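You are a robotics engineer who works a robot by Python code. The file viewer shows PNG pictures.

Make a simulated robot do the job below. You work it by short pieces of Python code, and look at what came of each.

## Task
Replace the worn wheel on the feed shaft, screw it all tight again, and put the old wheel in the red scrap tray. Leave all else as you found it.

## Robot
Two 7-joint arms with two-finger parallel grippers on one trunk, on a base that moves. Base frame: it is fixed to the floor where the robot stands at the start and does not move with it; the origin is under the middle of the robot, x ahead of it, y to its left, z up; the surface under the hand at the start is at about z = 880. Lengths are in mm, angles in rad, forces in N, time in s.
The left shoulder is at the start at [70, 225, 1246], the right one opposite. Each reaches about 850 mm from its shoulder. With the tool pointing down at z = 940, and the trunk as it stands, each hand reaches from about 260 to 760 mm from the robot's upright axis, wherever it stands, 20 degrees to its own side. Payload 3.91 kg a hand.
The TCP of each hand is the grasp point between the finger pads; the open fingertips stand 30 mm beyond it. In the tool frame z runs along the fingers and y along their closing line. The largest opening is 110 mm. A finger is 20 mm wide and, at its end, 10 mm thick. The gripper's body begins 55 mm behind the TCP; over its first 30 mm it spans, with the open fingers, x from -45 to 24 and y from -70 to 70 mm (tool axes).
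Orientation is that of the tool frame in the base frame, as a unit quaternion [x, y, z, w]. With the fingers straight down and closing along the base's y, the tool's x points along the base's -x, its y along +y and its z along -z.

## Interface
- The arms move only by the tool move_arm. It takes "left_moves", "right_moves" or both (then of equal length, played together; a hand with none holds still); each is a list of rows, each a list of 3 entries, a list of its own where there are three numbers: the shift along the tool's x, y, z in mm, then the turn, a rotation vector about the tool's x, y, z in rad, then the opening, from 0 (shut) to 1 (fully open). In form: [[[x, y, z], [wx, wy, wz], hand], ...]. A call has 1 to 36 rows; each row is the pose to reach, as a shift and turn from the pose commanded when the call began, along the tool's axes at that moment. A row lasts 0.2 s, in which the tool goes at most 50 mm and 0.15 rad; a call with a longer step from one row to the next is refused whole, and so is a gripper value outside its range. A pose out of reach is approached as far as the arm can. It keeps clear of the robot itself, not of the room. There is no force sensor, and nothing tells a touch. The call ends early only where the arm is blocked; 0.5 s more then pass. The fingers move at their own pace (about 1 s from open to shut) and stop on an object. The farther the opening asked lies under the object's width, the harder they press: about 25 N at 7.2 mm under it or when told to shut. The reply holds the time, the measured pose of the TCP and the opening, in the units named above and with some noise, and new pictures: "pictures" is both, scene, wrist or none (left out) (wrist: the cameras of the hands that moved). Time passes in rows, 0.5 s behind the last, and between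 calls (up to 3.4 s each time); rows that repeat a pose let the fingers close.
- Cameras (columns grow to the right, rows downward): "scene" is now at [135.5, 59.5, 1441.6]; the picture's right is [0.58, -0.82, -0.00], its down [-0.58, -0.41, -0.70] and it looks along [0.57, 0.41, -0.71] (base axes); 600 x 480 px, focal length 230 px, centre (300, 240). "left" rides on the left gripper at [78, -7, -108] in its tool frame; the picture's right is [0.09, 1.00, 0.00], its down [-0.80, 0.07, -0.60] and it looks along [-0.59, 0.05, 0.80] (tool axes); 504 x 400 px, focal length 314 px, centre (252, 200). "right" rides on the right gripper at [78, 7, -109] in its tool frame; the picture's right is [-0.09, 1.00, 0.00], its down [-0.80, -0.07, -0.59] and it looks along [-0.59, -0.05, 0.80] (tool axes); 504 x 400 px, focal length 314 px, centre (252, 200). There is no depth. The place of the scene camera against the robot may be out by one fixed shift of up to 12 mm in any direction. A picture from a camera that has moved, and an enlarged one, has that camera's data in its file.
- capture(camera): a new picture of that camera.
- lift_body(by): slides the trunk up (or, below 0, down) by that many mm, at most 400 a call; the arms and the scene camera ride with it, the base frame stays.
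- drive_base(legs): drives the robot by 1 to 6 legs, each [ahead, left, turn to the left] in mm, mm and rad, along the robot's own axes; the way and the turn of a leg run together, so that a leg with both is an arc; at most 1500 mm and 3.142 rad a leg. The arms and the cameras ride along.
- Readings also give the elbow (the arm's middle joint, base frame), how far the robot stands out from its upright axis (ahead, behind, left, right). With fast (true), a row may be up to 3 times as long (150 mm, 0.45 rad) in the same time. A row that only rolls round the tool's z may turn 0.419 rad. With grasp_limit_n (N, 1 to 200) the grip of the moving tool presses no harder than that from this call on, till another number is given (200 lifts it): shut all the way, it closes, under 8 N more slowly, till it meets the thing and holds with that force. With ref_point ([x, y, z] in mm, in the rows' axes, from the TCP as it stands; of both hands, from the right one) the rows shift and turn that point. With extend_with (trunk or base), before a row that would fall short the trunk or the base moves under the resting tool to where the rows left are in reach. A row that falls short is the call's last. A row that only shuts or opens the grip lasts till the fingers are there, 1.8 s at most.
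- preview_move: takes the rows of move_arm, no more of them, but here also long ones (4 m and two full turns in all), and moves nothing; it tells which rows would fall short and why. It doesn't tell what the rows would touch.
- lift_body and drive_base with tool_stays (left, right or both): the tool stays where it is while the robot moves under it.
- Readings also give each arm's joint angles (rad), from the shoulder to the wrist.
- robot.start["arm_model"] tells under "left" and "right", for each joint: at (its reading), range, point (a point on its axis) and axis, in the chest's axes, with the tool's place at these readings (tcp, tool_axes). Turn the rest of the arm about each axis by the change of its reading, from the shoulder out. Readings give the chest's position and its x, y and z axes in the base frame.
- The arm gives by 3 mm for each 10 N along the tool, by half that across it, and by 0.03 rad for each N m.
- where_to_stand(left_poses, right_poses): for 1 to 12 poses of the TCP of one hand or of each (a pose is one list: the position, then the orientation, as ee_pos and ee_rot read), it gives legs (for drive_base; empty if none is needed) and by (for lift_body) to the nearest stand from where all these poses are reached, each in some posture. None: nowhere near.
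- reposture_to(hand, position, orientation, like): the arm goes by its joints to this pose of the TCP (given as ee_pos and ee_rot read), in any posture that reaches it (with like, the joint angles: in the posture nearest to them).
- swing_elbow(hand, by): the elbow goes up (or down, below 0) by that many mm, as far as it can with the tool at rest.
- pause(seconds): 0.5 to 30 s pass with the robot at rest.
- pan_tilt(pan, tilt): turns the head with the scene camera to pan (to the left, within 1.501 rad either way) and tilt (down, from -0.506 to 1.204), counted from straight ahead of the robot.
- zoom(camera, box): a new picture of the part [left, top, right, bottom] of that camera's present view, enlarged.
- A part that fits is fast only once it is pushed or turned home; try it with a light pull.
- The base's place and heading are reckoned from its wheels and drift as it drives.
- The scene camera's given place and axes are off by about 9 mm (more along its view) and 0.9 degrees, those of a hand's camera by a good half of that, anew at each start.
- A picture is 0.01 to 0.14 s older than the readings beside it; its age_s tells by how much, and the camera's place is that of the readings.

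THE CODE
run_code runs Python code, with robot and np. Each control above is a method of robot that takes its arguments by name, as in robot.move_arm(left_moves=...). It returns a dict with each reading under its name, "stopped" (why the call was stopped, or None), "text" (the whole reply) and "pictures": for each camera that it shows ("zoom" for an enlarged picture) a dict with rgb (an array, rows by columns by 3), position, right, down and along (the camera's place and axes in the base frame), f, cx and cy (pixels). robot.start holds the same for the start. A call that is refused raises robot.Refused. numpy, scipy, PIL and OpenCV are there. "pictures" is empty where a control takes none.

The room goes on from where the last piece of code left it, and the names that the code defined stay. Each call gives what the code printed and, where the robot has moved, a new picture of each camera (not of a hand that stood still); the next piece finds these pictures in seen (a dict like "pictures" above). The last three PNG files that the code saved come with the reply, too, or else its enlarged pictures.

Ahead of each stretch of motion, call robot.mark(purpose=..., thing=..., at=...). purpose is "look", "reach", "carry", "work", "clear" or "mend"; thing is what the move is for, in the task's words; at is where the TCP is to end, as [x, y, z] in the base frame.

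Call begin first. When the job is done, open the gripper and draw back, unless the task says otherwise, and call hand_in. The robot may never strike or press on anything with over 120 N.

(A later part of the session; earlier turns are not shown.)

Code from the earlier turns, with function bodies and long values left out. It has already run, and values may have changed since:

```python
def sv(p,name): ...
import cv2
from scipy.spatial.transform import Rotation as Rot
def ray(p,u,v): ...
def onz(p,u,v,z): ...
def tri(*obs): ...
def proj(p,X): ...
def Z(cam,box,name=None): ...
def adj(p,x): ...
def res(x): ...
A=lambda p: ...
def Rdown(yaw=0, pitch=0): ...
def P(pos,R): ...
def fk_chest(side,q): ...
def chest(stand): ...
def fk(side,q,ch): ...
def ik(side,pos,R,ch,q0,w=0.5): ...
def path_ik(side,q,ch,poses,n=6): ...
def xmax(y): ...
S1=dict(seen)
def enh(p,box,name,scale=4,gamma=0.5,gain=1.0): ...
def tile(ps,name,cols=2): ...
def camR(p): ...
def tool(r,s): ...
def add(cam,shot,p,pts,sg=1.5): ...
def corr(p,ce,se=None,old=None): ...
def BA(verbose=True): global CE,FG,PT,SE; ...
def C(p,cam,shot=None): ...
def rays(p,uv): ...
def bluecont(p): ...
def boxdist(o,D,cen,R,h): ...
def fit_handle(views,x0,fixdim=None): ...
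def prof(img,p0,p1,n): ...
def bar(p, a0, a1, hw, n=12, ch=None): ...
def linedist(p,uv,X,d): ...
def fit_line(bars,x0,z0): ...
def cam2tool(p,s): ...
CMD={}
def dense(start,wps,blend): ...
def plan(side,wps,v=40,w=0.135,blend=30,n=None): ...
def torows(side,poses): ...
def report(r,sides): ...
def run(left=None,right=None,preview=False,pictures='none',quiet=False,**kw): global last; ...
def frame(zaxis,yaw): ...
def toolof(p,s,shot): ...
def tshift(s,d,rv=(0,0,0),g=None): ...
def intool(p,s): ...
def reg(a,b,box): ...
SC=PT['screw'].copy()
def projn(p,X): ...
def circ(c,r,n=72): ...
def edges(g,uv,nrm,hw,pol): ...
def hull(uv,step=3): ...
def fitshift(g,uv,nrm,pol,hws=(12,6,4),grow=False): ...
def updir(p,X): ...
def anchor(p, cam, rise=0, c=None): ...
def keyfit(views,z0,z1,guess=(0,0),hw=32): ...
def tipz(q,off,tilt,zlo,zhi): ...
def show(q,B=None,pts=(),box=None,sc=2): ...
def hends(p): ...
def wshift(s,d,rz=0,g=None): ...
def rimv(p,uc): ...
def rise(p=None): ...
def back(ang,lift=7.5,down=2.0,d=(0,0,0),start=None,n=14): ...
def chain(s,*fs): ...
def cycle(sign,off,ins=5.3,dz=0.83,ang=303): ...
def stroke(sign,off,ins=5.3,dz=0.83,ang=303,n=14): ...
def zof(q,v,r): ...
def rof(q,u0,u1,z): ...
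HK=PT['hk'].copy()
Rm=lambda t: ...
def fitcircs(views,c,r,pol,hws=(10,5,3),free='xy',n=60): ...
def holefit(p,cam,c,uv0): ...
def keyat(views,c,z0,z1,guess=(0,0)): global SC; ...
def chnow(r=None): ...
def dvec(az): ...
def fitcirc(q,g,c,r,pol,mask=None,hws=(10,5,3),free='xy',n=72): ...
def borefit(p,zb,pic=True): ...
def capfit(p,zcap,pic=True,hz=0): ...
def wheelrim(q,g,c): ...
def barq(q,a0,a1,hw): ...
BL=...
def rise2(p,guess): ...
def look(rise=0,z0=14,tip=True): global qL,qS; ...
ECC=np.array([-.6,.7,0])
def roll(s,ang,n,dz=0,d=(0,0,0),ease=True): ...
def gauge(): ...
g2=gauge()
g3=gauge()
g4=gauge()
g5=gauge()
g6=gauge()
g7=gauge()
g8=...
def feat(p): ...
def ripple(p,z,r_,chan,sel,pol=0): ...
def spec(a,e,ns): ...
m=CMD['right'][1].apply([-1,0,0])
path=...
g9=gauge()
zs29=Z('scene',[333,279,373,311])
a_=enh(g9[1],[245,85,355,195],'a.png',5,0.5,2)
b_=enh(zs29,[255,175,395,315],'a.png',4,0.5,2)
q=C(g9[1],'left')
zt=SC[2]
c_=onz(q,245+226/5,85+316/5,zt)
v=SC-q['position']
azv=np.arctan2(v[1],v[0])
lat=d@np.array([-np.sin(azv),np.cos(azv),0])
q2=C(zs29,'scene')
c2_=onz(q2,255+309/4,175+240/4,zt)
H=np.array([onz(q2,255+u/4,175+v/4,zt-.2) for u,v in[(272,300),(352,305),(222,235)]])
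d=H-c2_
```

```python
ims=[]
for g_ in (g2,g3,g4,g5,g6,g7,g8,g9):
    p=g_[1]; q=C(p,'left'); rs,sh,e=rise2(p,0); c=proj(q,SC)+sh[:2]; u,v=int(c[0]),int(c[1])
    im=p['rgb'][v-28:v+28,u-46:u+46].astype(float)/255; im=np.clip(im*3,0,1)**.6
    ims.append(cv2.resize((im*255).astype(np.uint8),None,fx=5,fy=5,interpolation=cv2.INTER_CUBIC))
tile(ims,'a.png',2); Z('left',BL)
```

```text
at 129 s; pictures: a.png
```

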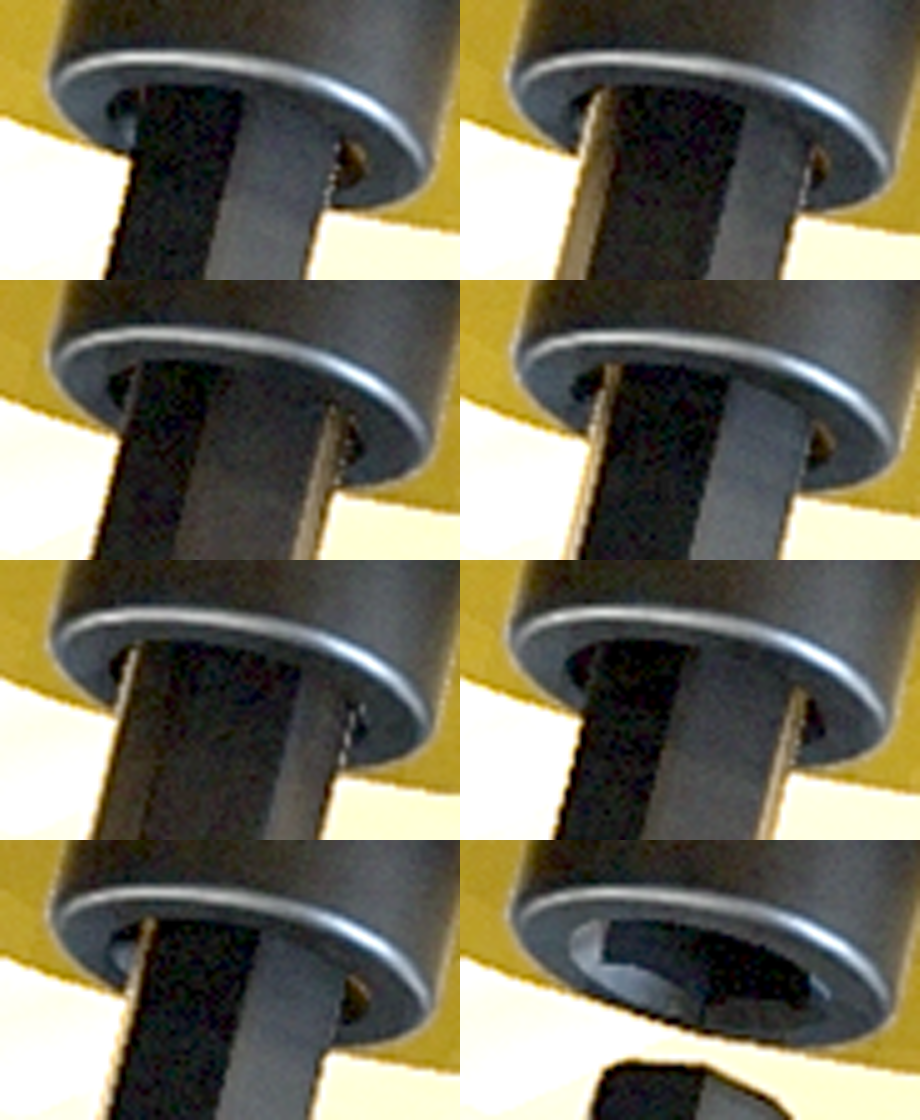

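```python
path=chain('right',lambda:roll('right',np.radians(127.5),7),lambda:roll('right',0,1,dz=-2.4))
robot.mark(purpose='work',thing='screw',at=[float(x) for x in path[-1][0]])
r=run(right=path)
off,tilt,rs=look(0,tip=False)
```

```text
t 130.8 stopped None
right cmd [ 543.75  293.59 1144.55] ee-cmd [ 0.95  0.71 -0.85] rot [-2.38 -1.54 -3.03] 
   open 15.4 q [2.571, -0.202, -2.192, 1.552, -0.667, 0.981, 0.908]
anch [ 1.13  1.86 -1.71] [ 0.5   1.05 -0.49] off [0.41 0.71] tilt [5.37 1.8 ] res 0.03 [np.float64(4.96), np.float64(5.23)]  rise raw -0.41 [-0.64  4.14  0.  ] 0.2
at 131 s; pictures: scene, right, a.png
```

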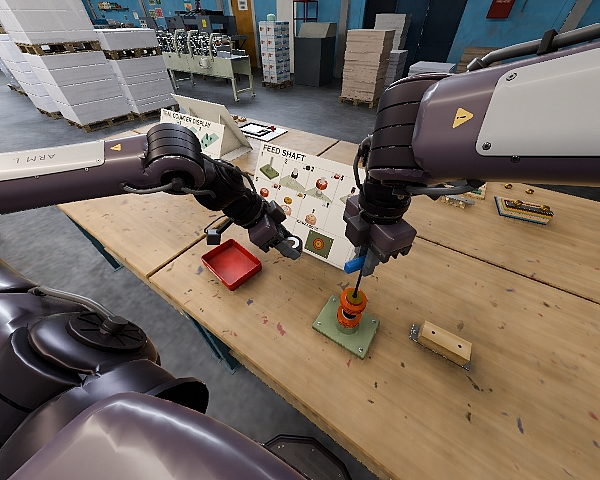

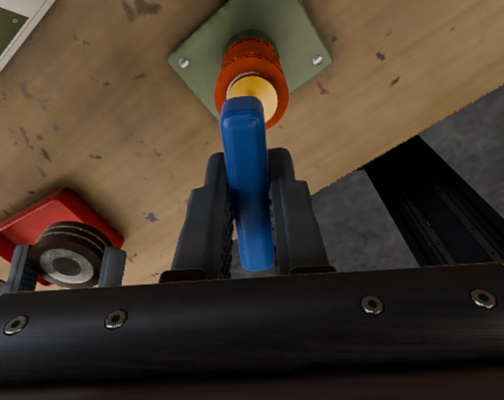

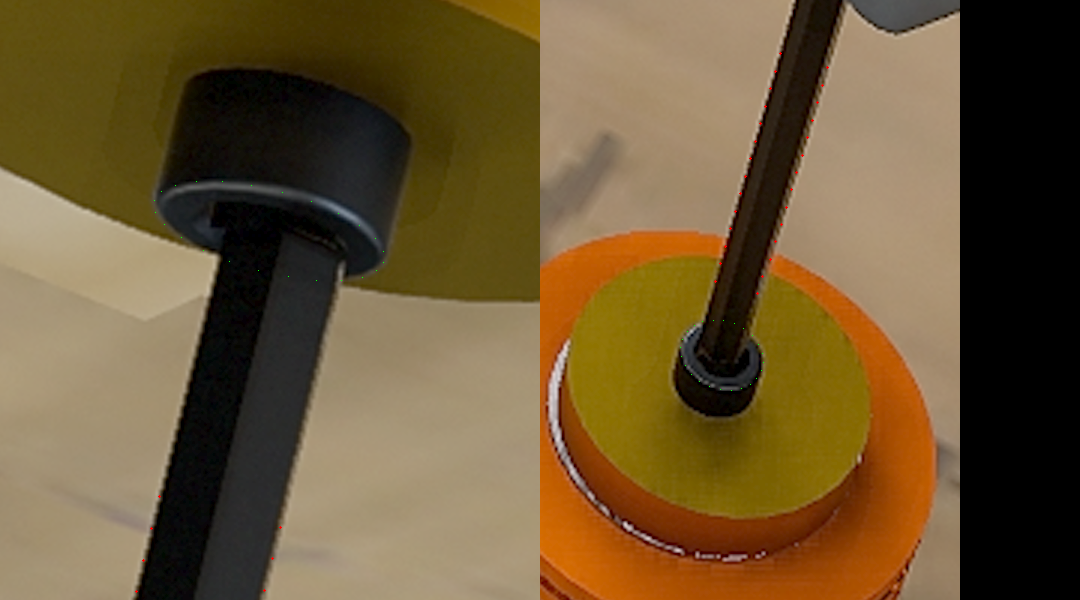

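```python
c=np.r_[-off*.8,0]
path=chain('right',lambda:roll('right',0,1,dz=-.6,d=c),lambda:roll('right',0,2,dz=-5.1),lambda:roll('right',-np.radians(35),4))
r=run(right=path,pictures='wrist'); F2=35
h1=gauge(); tile([h1[0],h1[1]],'a.png')
```

```text
t 132.5 stopped None
right cmd [ 543.49  292.48 1138.85] ee-cmd [0.41 0.72 1.35] rot [-0.24 -4.46  9.33] | cam [0.28 0.31 0.59] [-0.36 -3.94  7.52] 
   open 15.4 q [2.473, -0.166, -2.089, 1.524, -0.892, 0.911, 1.375]
lag mrad [7.5 9.3] open 15.4 handle [-5.76  4.87  1.51 -1.51  0.88  0.5 ] rise -0.23
at 132 s; pictures: scene, right, a.png
```

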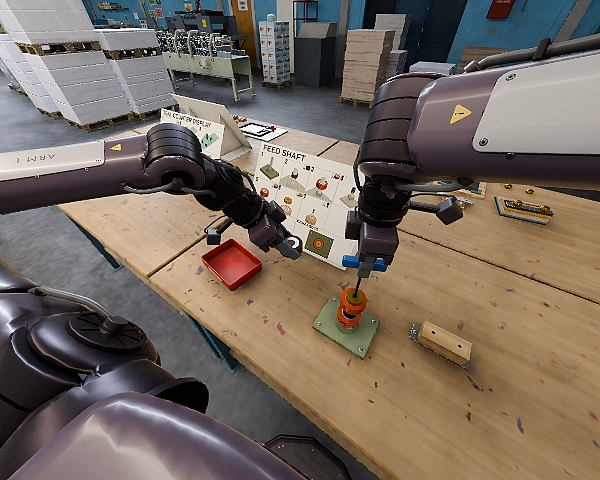

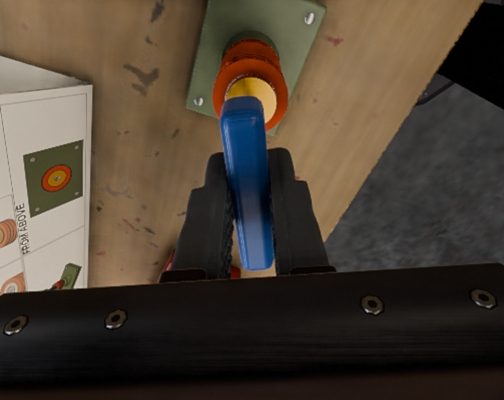

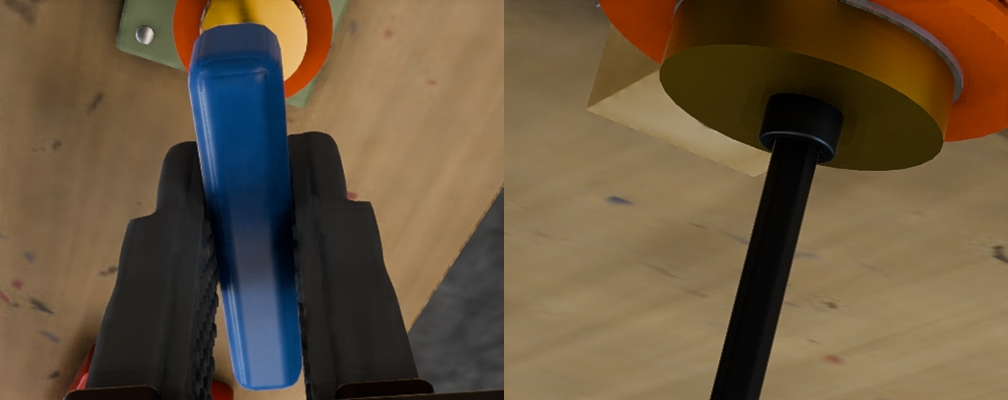

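```python
r=run(right=roll('right',-np.radians(15),3),pictures='wrist'); F2+=15
h2=gauge(); tile([h2[0],h2[1]],'a.png')
```

```text
t 133.4 stopped None
right cmd [ 543.42  292.25 1138.85] ee-cmd [0.28 0.65 1.35] rot [ 0.39 -2.8   3.63] | cam [0.1  2.59 0.64] [ 3.02 -2.71  3.45] 
   open 15.4 q [2.431, -0.148, -2.042, 1.51, -0.983, 0.876, 1.588]
lag mrad [3.4 3.6] open 15.4 handle [-5.64  5.38  1.47 -1.28  1.12  0.73] rise -0.23
at 133 s; pictures: scene, right, a.png
```

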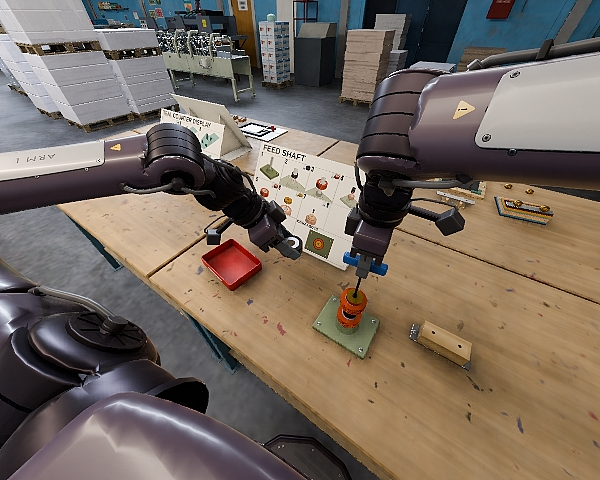

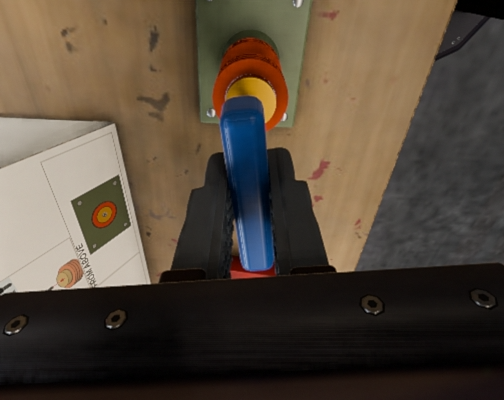

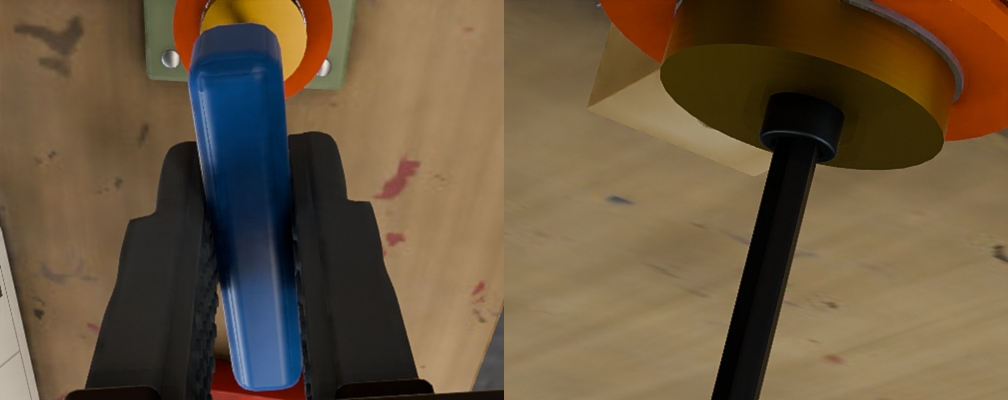

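```python
ims=[]
for g_ in (g3,h1,g4,h2):
    p=g_[1]; q=C(p,'left'); rs,sh,e=rise2(p,0); c=proj(q,SC)+sh[:2]; u,v=int(c[0]),int(c[1])
    im=p['rgb'][v-28:v+28,u-46:u+46].astype(float)/255; im=np.clip(im*3,0,1)**.6
    ims.append(cv2.resize((im*255).astype(np.uint8),None,fx=5,fy=5,interpolation=cv2.INTER_CUBIC))
tile(ims,'a.png',2); Z('left',BL)
for g_ in (g8,g9,h1,h2):
    a,e=ripple(g_[1],1020.7,17.8,lambda g:g[...,2]+.3*g[...,0],lambda d,uv:((d>215)&(d<272))|((d>327)|(d<15)))
    print([tuple(float(v) for v in x) for x in spec(a,e,(32,))],feat(g_[1]))
```

```text
[(32.0, 0.038, 4.4)] (np.float64(-0.4), np.float64(0.11), np.float64(-0.79), array([1.24, 0.83]))
[(32.0, 0.028, 4.4)] (np.float64(-0.38), np.float64(0.09), np.float64(-0.75), array([-1.89,  4.56]))
[(32.0, 0.031, 4.2)] (np.float64(-0.38), np.float64(0.08), np.float64(-0.79), array([1.64, 3.52]))
[(32.0, 0.042, 4.2)] (np.float64(-0.38), np.float64(0.11), np.float64(-0.79), array([0.83, 3.55]))
at 133 s; pictures: a.png
```

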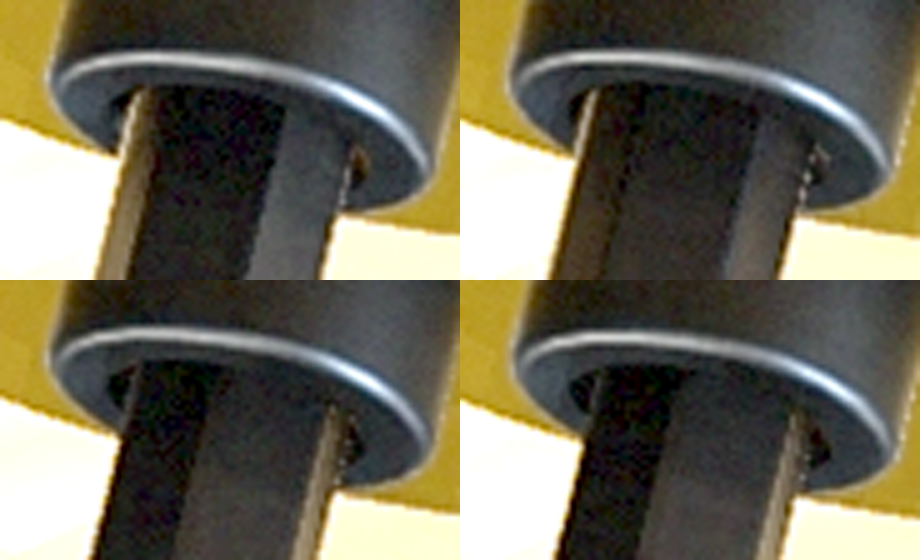

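```python
r=run(right=roll('right',-np.radians(30),4),pictures='wrist'); F2+=30
h3=gauge(); tile([h3[0],h3[1]],'a.png')
```

```text
t 134.5 stopped None
right cmd [ 543.12  291.88 1138.85] ee-cmd [0.28 0.92 1.25] rot [-1.93 -4.04  6.84] | cam [-0.42  1.81  0.15] [-0.01 -3.83  7.25] 
   open 15.4 q [2.363, -0.134, -1.967, 1.478, -1.122, 0.82, 2.032]
lag mrad [7.3 6.8] open 15.4 handle [-5.74  5.28  1.47 -1.02  0.12  0.5 ] rise -0.25
at 134 s; pictures: scene, right, a.png
```

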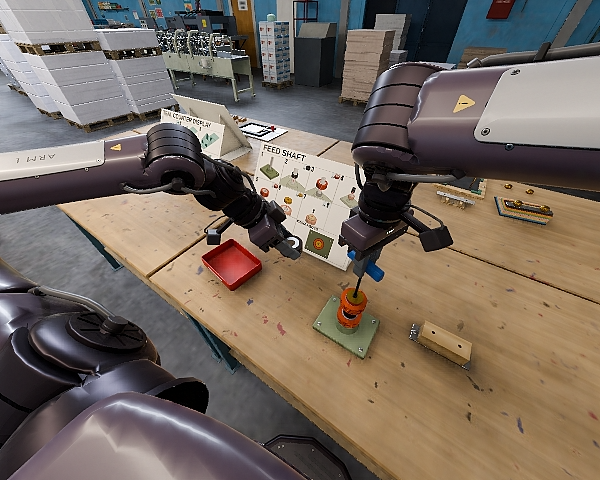

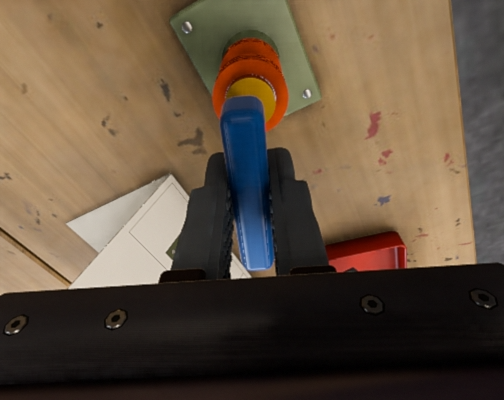

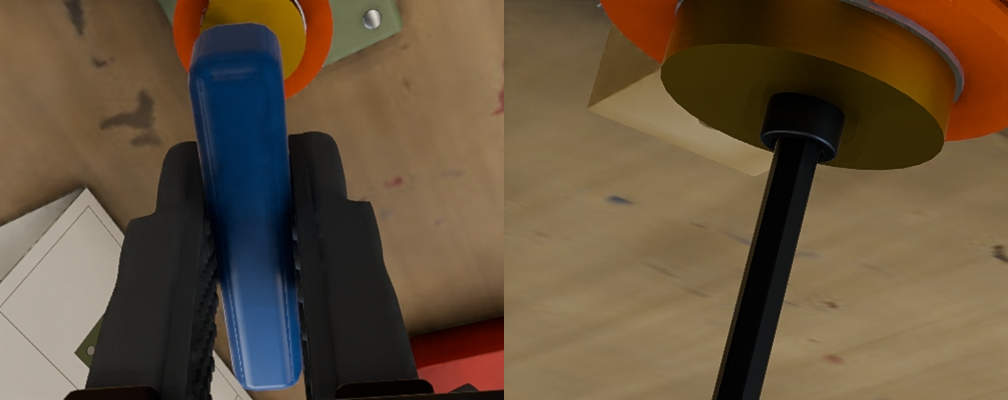

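```python
r=run(right=roll('right',-np.radians(35),4),pictures='wrist'); F2+=35
h4=gauge(); tile([h4[0],h4[1]],'a.png')
```

```text
t 135.6 stopped None
right cmd [ 542.59  291.71 1138.85] ee-cmd [0.31 0.39 0.75] rot [1.87 0.7  7.32] | cam [0.21 1.24 0.19] [-0.42 -0.88  6.83] 
   open 15.4 q [2.281, -0.119, -1.878, 1.442, -1.267, 0.747, 2.564]
lag mrad [6.8 7.3] open 15.4 handle [-5.76  4.9   2.22 -1.74 -1.13  0.87] rise -0.27
at 136 s; pictures: scene, right, a.png
```

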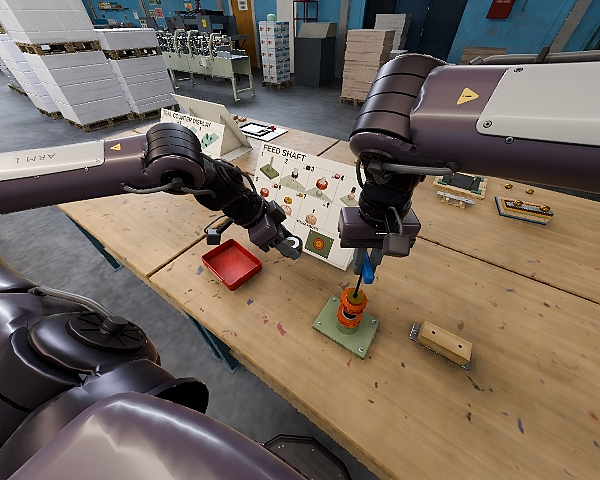

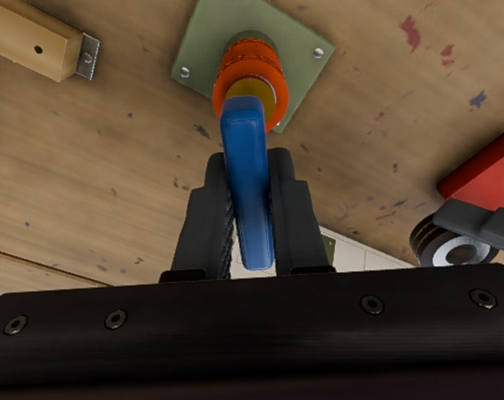

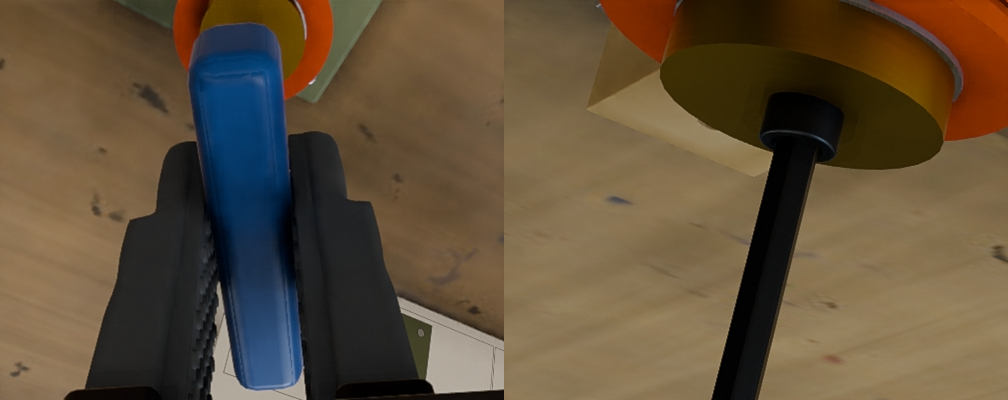

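```python
path=chain('right',lambda:roll('right',np.radians(7),2,dz=.8),lambda:roll('right',0,2,dz=11))
robot.mark(purpose='clear',thing='hex key out of the screw',at=[float(x) for x in path[-1][0]])
r=run(right=path,pictures='wrist')
h5=gauge(); zs30=Z('scene',[333,279,373,311])
a_=enh(h5[1],[245,85,355,195],'a.png',5,0.5,2); b_=enh(zs30,[255,175,395,315],'a.png',4,0.5,2); tile([a_,b_],'a.png')
```

```text
t 136.7 stopped None
right cmd [ 542.7   291.72 1150.65] ee-cmd [ 0.3   0.98 -0.35] rot [-0.81  1.83 -4.52] | cam [0.96 1.12 0.33] [ 1.17  1.47 -6.39] 
   open 15.4 q [2.311, -0.122, -1.885, 1.431, -1.265, 0.782, 2.445]
lag mrad [-6.4 -4.5] open 15.4 handle [-5.73  5.09  2.49 -1.51 -1.24  0.88] rise -0.25
at 137 s; pictures: scene, right, a.png
```

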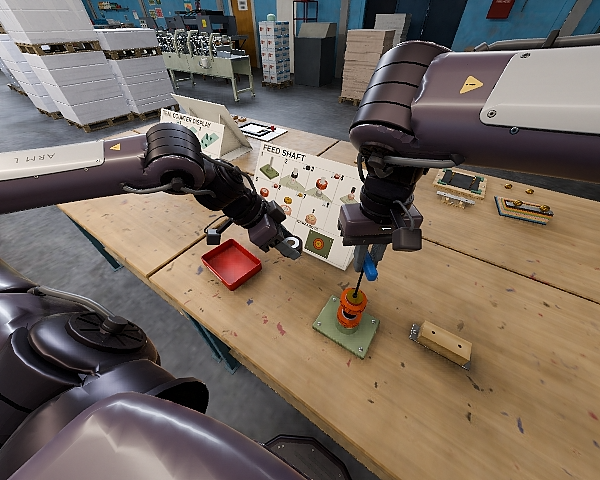

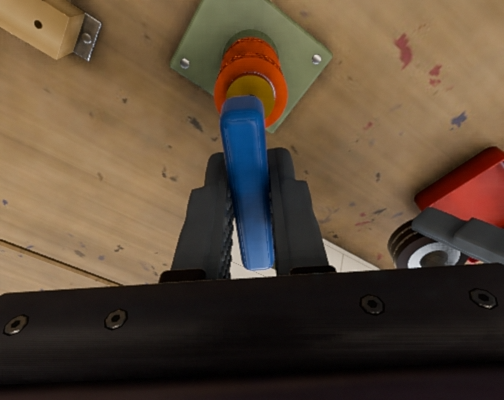

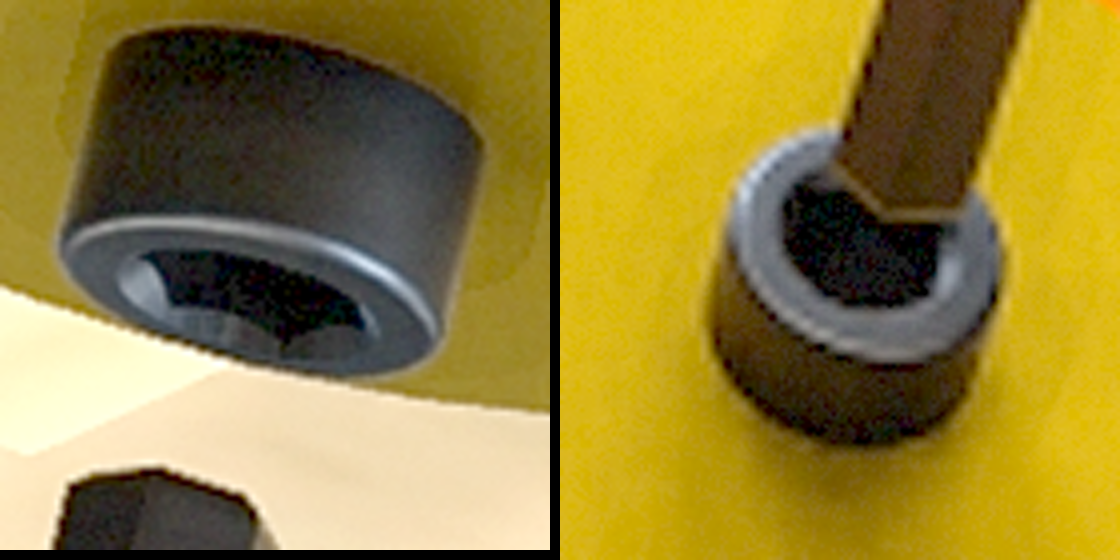

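```python
zs31=Z('scene',[190,230,275,298],'a.png'); q=C(zs31,'scene')
im=zs31['rgb'].astype(float); m=((im[...,0]>1.9*im[...,1])&(im[...,0]>50)).astype(np.uint8)
c=max(cv2.findContours(m,cv2.RETR_EXTERNAL,cv2.CHAIN_APPROX_NONE)[0],key=cv2.contourArea)[:,0]
pts=np.array([onz(q,u,v,910)[:2] for u,v in c[::5]],np.float32); print(cv2.minAreaRect(pts))
qq=C(S1['left'],'left','L1'); print([onz(qq,u,v,910) for u,v in[(242,52),(373,87),(251,0),(418,0)]])
```

```text
((464.568115234375, 665.1366577148438), (179.30902099609375, 127.24314880371094), 89.40090942382812)
[array([523.25, 593.75, 910.  ]), array([524.5 , 748.45, 910.  ]), array([474.66, 592.28, 910.  ]), array([436.21, 753.45, 910.  ])]
at 137 s; pictures: a.png
```

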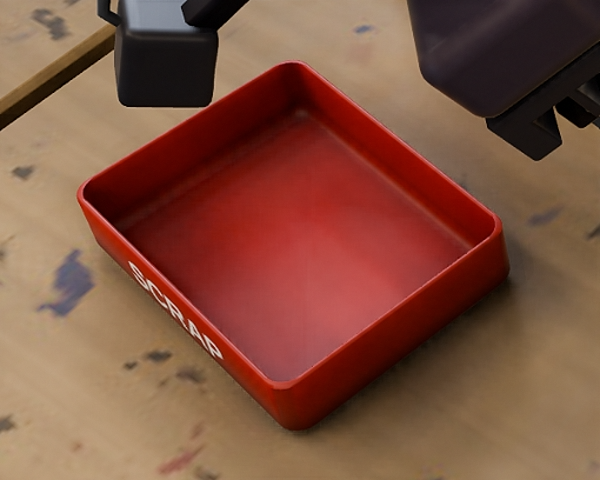

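```python
Rnow=CMD['right'][1]; m=Rnow.apply([-1,0,0]); yn=np.arctan2(m[1],m[0]); Rm=lambda t:Rnow*Rot.from_rotvec([0,0,-(1.717-yn)*t])
hp=np.array([656.6,68.4])
pr_=plan('right',[(CMD['right'][0]+[12,-25,8],Rm(.1)),([610,160,1140],Rm(.6)),(np.r_[hp,1085],Rm(1)),(np.r_[hp,1043],)],blend=30,n=12)
RTr=Rdown(0.0,.6); pT=np.array([466-11.7,672,916.])
pl_=plan('left',[([468,625,1060],Rdown(-.08,.6)),(pT+[0,0,55],RTr),(pT+[0,0,5],)],blend=30,n=11)+[(pT,RTr,0)]
print(np.array([np.r_[a[0],b[0]] for a,b in zip(pr_,pl_)])); rr=run(pl_,pr_,preview=True)
robot.mark(purpose='carry',thing='old wheel into the red scrap tray; hex key to its holder',at=[float(x) for x in pT])
if 'every row is in reach' in rr['text']:
    r=run(pl_,pr_,pictures='both')
    zs32=Z('scene',[410,295,510,375]); zr37=Z('right',[190,0,330,111]); zl31=Z('left',[140,60,370,243]); zr38=Z('right',[190,60,330,171]); tile([zs32,zr37,zl31,zr38],'a.png')
```

```text
[[ 549.97  276.59 1155.42  506.93  487.1  1090.92]
 [ 562.56  251.6  1155.71  498.36  517.44 1084.12]
 [ 574.88  227.78 1151.84  489.8   547.78 1077.31]
 [ 587.18  204.04 1147.7   481.23  578.12 1070.51]
 [ 599.49  180.28 1143.4   472.74  608.19 1062.68]
 [ 611.97  156.04 1135.76  465.75  632.69 1043.51]
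 [ 623.96  132.56 1123.53  461.19  648.37 1015.74]
 [ 635.59  109.7  1109.8   456.94  662.95  987.29]
 [ 647.16   86.95 1095.87  454.43  671.55  956.46]
 [ 655.89   69.79 1074.81  454.3   672.    932.29]
 [ 656.6    68.4  1053.18  454.3   672.    921.  ]
 [ 656.6    68.4  1043.    454.3   672.    916.  ]]
12 rows: every row is in reach
t 139.7 stopped None
left cmd [454.3 672.  916. ] ee-cmd [ 1.5 -0.9 -0.2] rot [-3.82 -3.03 -1.18] | cam [ 2.45 -1.42  0.84] [-3.69 -2.08  0.4 ] 
   open 52.9 q [0.597, 1.937, -1.281, 2.002, -0.257, 0.035, 1.573]
right cmd [ 656.6   68.4 1043. ] ee-cmd [ 2.2 -1.  -0.7] rot [-1.51  1.31 -0.47] | cam [ 0.61  1.35 -0.67] [-2.17 -0.8   0.52] 
   open 15.4 q [2.187, 0.426, -2.229, 1.7, -1.127, 0.501, 1.201]
at 140 s; pictures: scene, right, left, a.png
```

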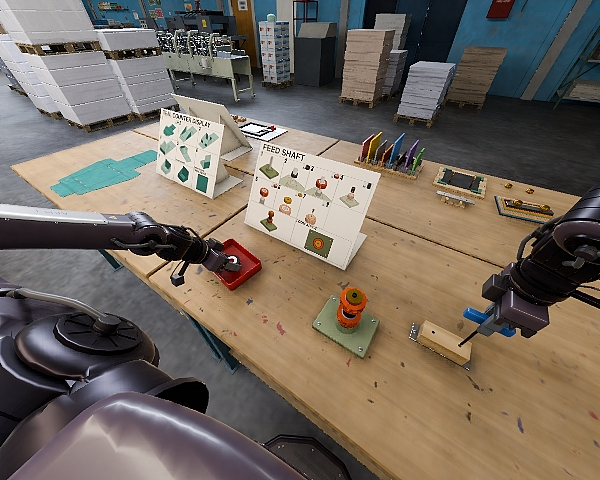

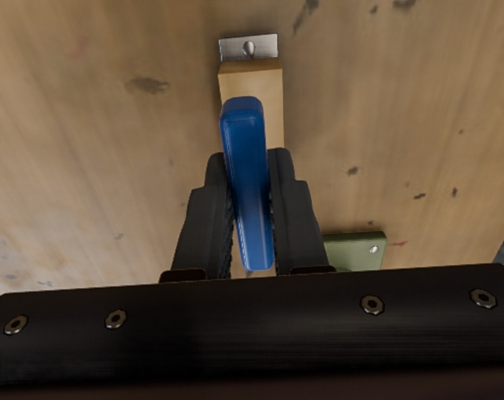

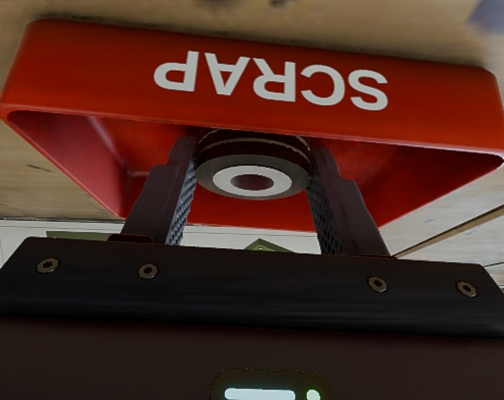

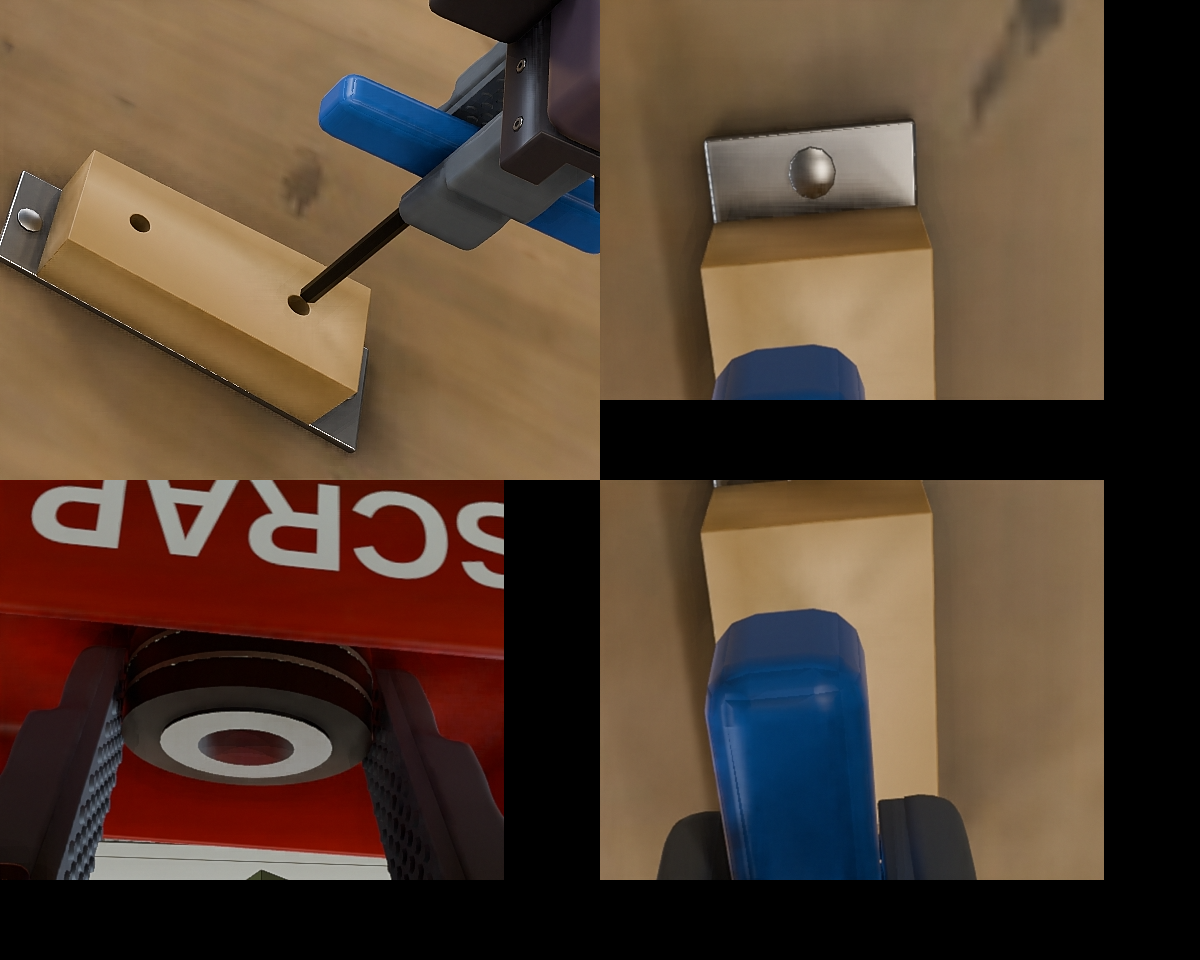

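```python
q=C(zr37,'right'); mid=(onz(q,331,248,919.7)+onz(q,102,267,919.7))/2; hole=mid+(PT['hk']-(PT['bNR']+PT['bFR'])/2)
t,R=cam2tool(zr37,'right'); ht=R.inv().apply(hole-t); print('hole in tool',ht); eR=R.apply(np.r_[ECC[:2]-ht[:2],0]); print('tip-hole by R',eR)
qb=holefit(zs32,'scene',HK,(299,304)); L_,R_=bar(qb,(322,283),(392,224),16,ch=0); M_=(L_+R_)/2
v=HK-qb['position']; v[2]=0; v/=np.linalg.norm(v); s_=np.array([-v[1],v[0],0])
D=rays(qb,M_); tt=((HK-qb['position'])@v)/(D@v); Pk=qb['position']+D*tt[:,None]; co=np.polyfit(Pk[:,2]-HK[2],(Pk-HK)@s_,1); print('scene lateral',co,s_,'R says',eR@s_)
yt=R.apply([0,1,0]); e=np.linalg.solve(np.array([yt[:2],s_[:2]]),[eR@yt,co[1]]); print(e)
```

```text
hole in tool [ -0.44   1.4  122.61]
tip-hole by R [ 0.67  0.26 -0.  ]
hole [ 0.19 -0.62] [-0.38  1.25  0.15] 0.08659427290983636
scene lateral [0.   0.31] [0.32 0.95 0.  ] R says 0.4596582622534693
[0.69 0.1 ]
at 140 s; pictures: none, as the robot has not moved
```

```python
pr_=[wshift('right',[-e[0]*.85,-e[1],-z]) for z in (3,7,12)]; pr_+=[pr_[-1]]
pl_=[wshift('left',[0,0,-1.2],g=0)]*2+[wshift('left',[0,0,-1.2],g=.62)]*2
pl_=[wshift('left',[0,0,-1.2],g=0)]+[wshift('left',[0,0,-1.2],g=.62)]*3
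robot.mark(purpose='carry',thing='hex key into its holder; old wheel set down in the tray',at=[float(x) for x in pr_[-1][0]])
r=run(pl_,pr_,pictures='both')
zs33=Z('scene',[410,295,510,375]); zl32=Z('left',[140,60,370,243]); tile([zs33,zl32],'a.png')
```

```text
t 140.8 stopped None
left cmd [454.3 672.  914.8] ee-cmd [ 1.4 -0.9  1.3] rot [-4.41 -1.12  0.73] | cam [ 1.25 -1.8   1.64] [-5.36 -2.17  0.34] 
   open 68.1 q [0.595, 1.936, -1.285, 1.998, -0.255, 0.037, 1.571]
right cmd [ 656.01   68.3  1031.  ] ee-cmd [ 0.29  1.5  -2.1 ] rot [-1.51  1.31 -0.47] | cam [-0.08  1.35 -0.35] [-3.18 -1.04 -1.94] 
   open 15.4 q [2.164, 0.428, -2.232, 1.705, -1.114, 0.476, 1.208]
at 141 s; pictures: scene, right, left, a.png
```

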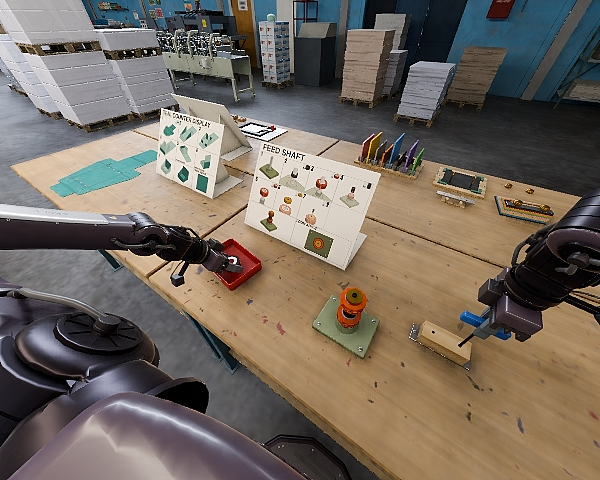

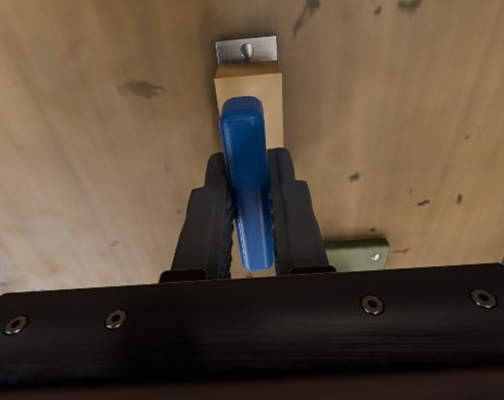

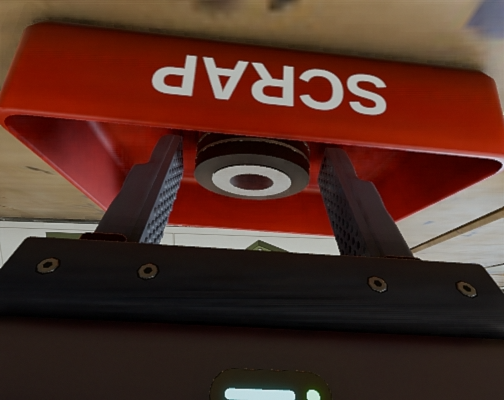

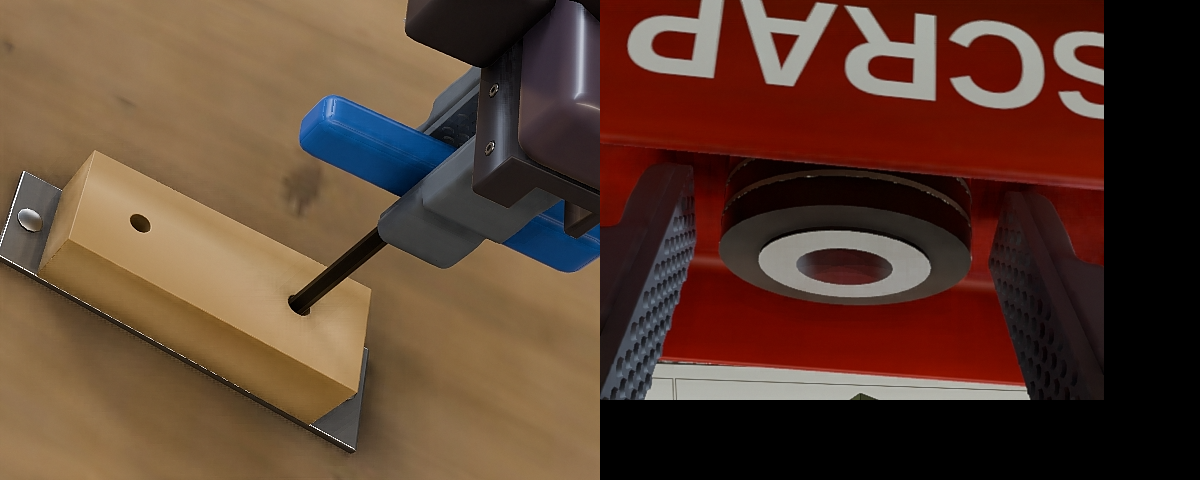

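```python
pr_=roll('right',0,3,dz=-30.2); pr_+=[(pr_[-1][0],pr_[-1][1],.4)]
p0=CMD['left'][0]
pl_=plan('left',[(p0+[0,0,70],None,.62),(p0+[-20,-10,150],None,.9)],n=4)
pl_=plan('left',[(p0+[0,0,70],None,.62),(p0+[-8,-4,105],None,.8)],n=4)
robot.mark(purpose='carry',thing='hex key into its holder',at=[float(x) for x in pr_[-1][0]])
r=run(pl_,pr_)
p0=CMD['right'][0]; p1=CMD['left'][0]
pr_=plan('right',[(p0+[0,0,75],None,.5),(p0+[-70,-60,160],None,1)],blend=25)
pl_=plan('left',[(p1+[-25,-15,110],None,1)],n=len(pr_))
rr=run(pl_,pr_,preview=True)
robot.mark(purpose='clear',thing='both hands',at=[float(x) for x in pr_[-1][0]])
if 'every row is in reach' in rr['text']:
    r=run(pl_,pr_,pictures='both')
    tile([Z('scene',[305,275,395,360]),Z('scene',[400,295,520,385]),Z('scene',[190,230,275,298]),Z('scene',[328,277,378,317])],'a.png')
```

```text
t 142.3 stopped None
left cmd [ 446.3  668.  1019.8] ee-cmd [ 1.  -0.4  1.1] rot [-5.   -1.12  2.64] 
   open 88.4 q [0.689, 2.173, -1.112, 2.142, -0.445, 0.18, 1.693]
right cmd [ 656.01   68.3  1000.8 ] ee-cmd [ 0.99 -0.3  -0.3 ] rot [-0.   -0.   -0.47] 
   open 44.1 q [2.065, 0.445, -2.197, 1.691, -1.119, 0.391, 1.196]
7 rows: every row is in reach
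t 144.2 stopped None
left cmd [ 421.3  653.  1129.8] ee-cmd [ 1.5 -1.2  0.4] rot [-3.23 -4.93 -3.09] | cam [ 1.46 -2.83  0.94] [-3.91 -2.08 -2.04] 
   open 108.4 q [0.871, 2.375, -0.916, 2.231, -0.684, 0.41, 1.78]
right cmd [ 586.01    8.3  1160.8 ] ee-cmd [ 0.39 -0.   -1.5 ] rot [ 5.64  0.41 -3.29] | cam [-0.65  0.55 -1.87] [ 4.21  0.58 -2.12] 
   open 110.0 q [2.567, 0.658, -2.211, 1.983, -1.316, 0.7, 1.164]
at 144 s; pictures: scene, right, left, a.png
```

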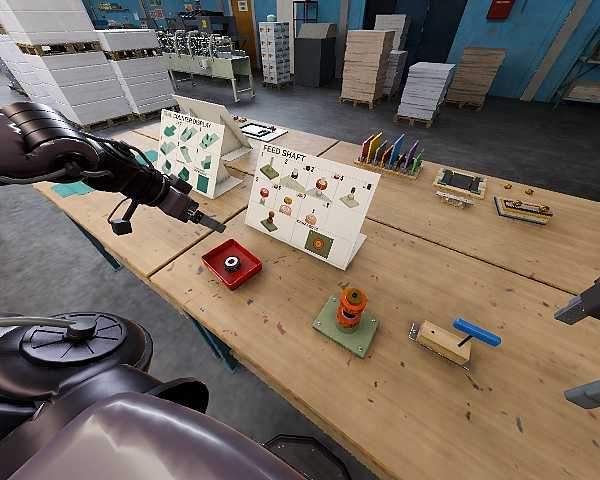

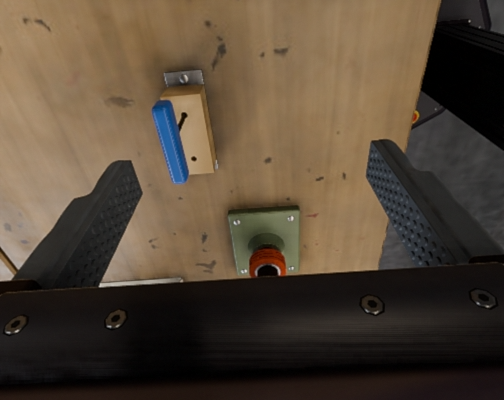

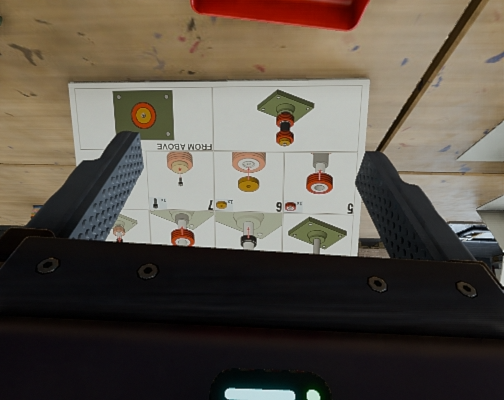

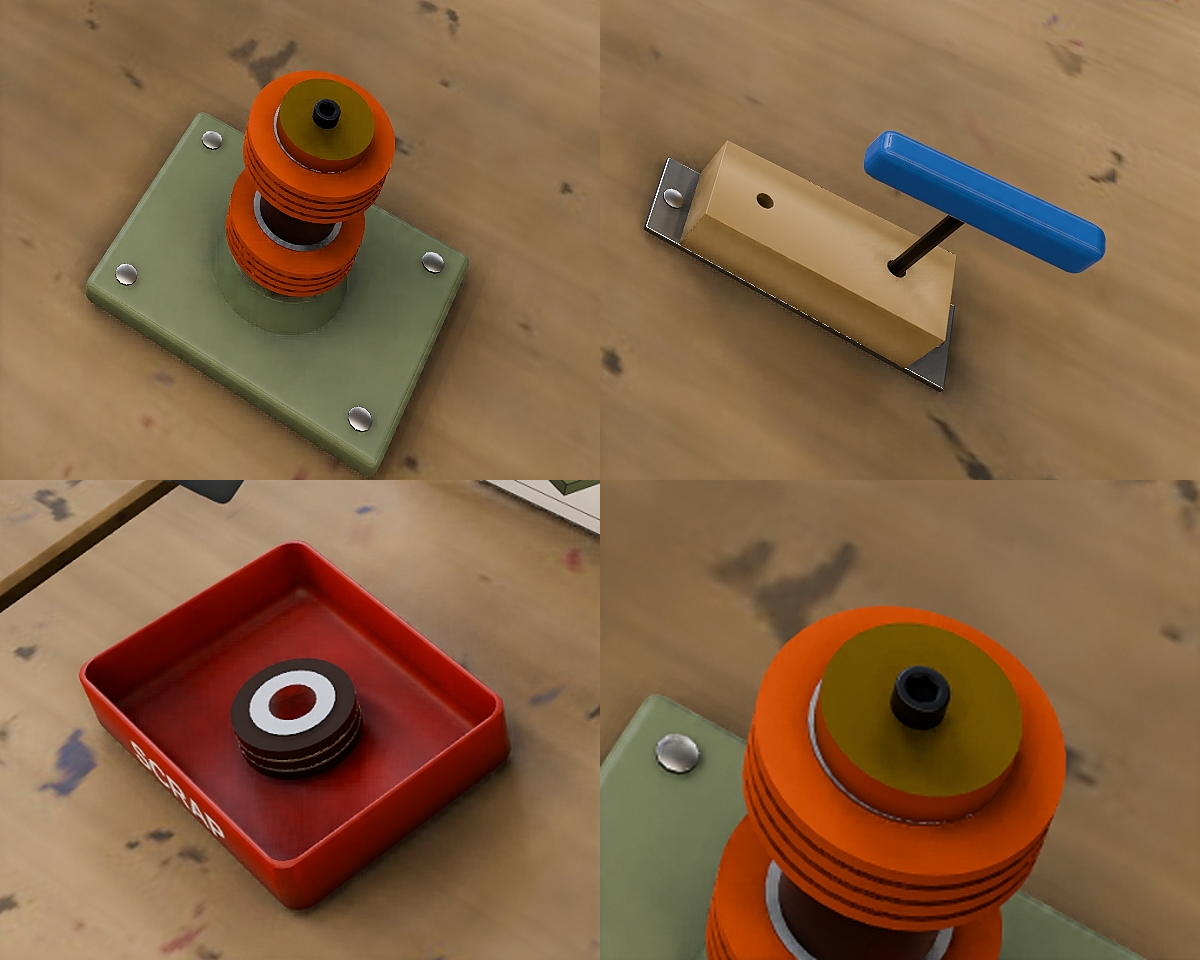

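Request:
hand_in()

```text
Handed in.
```

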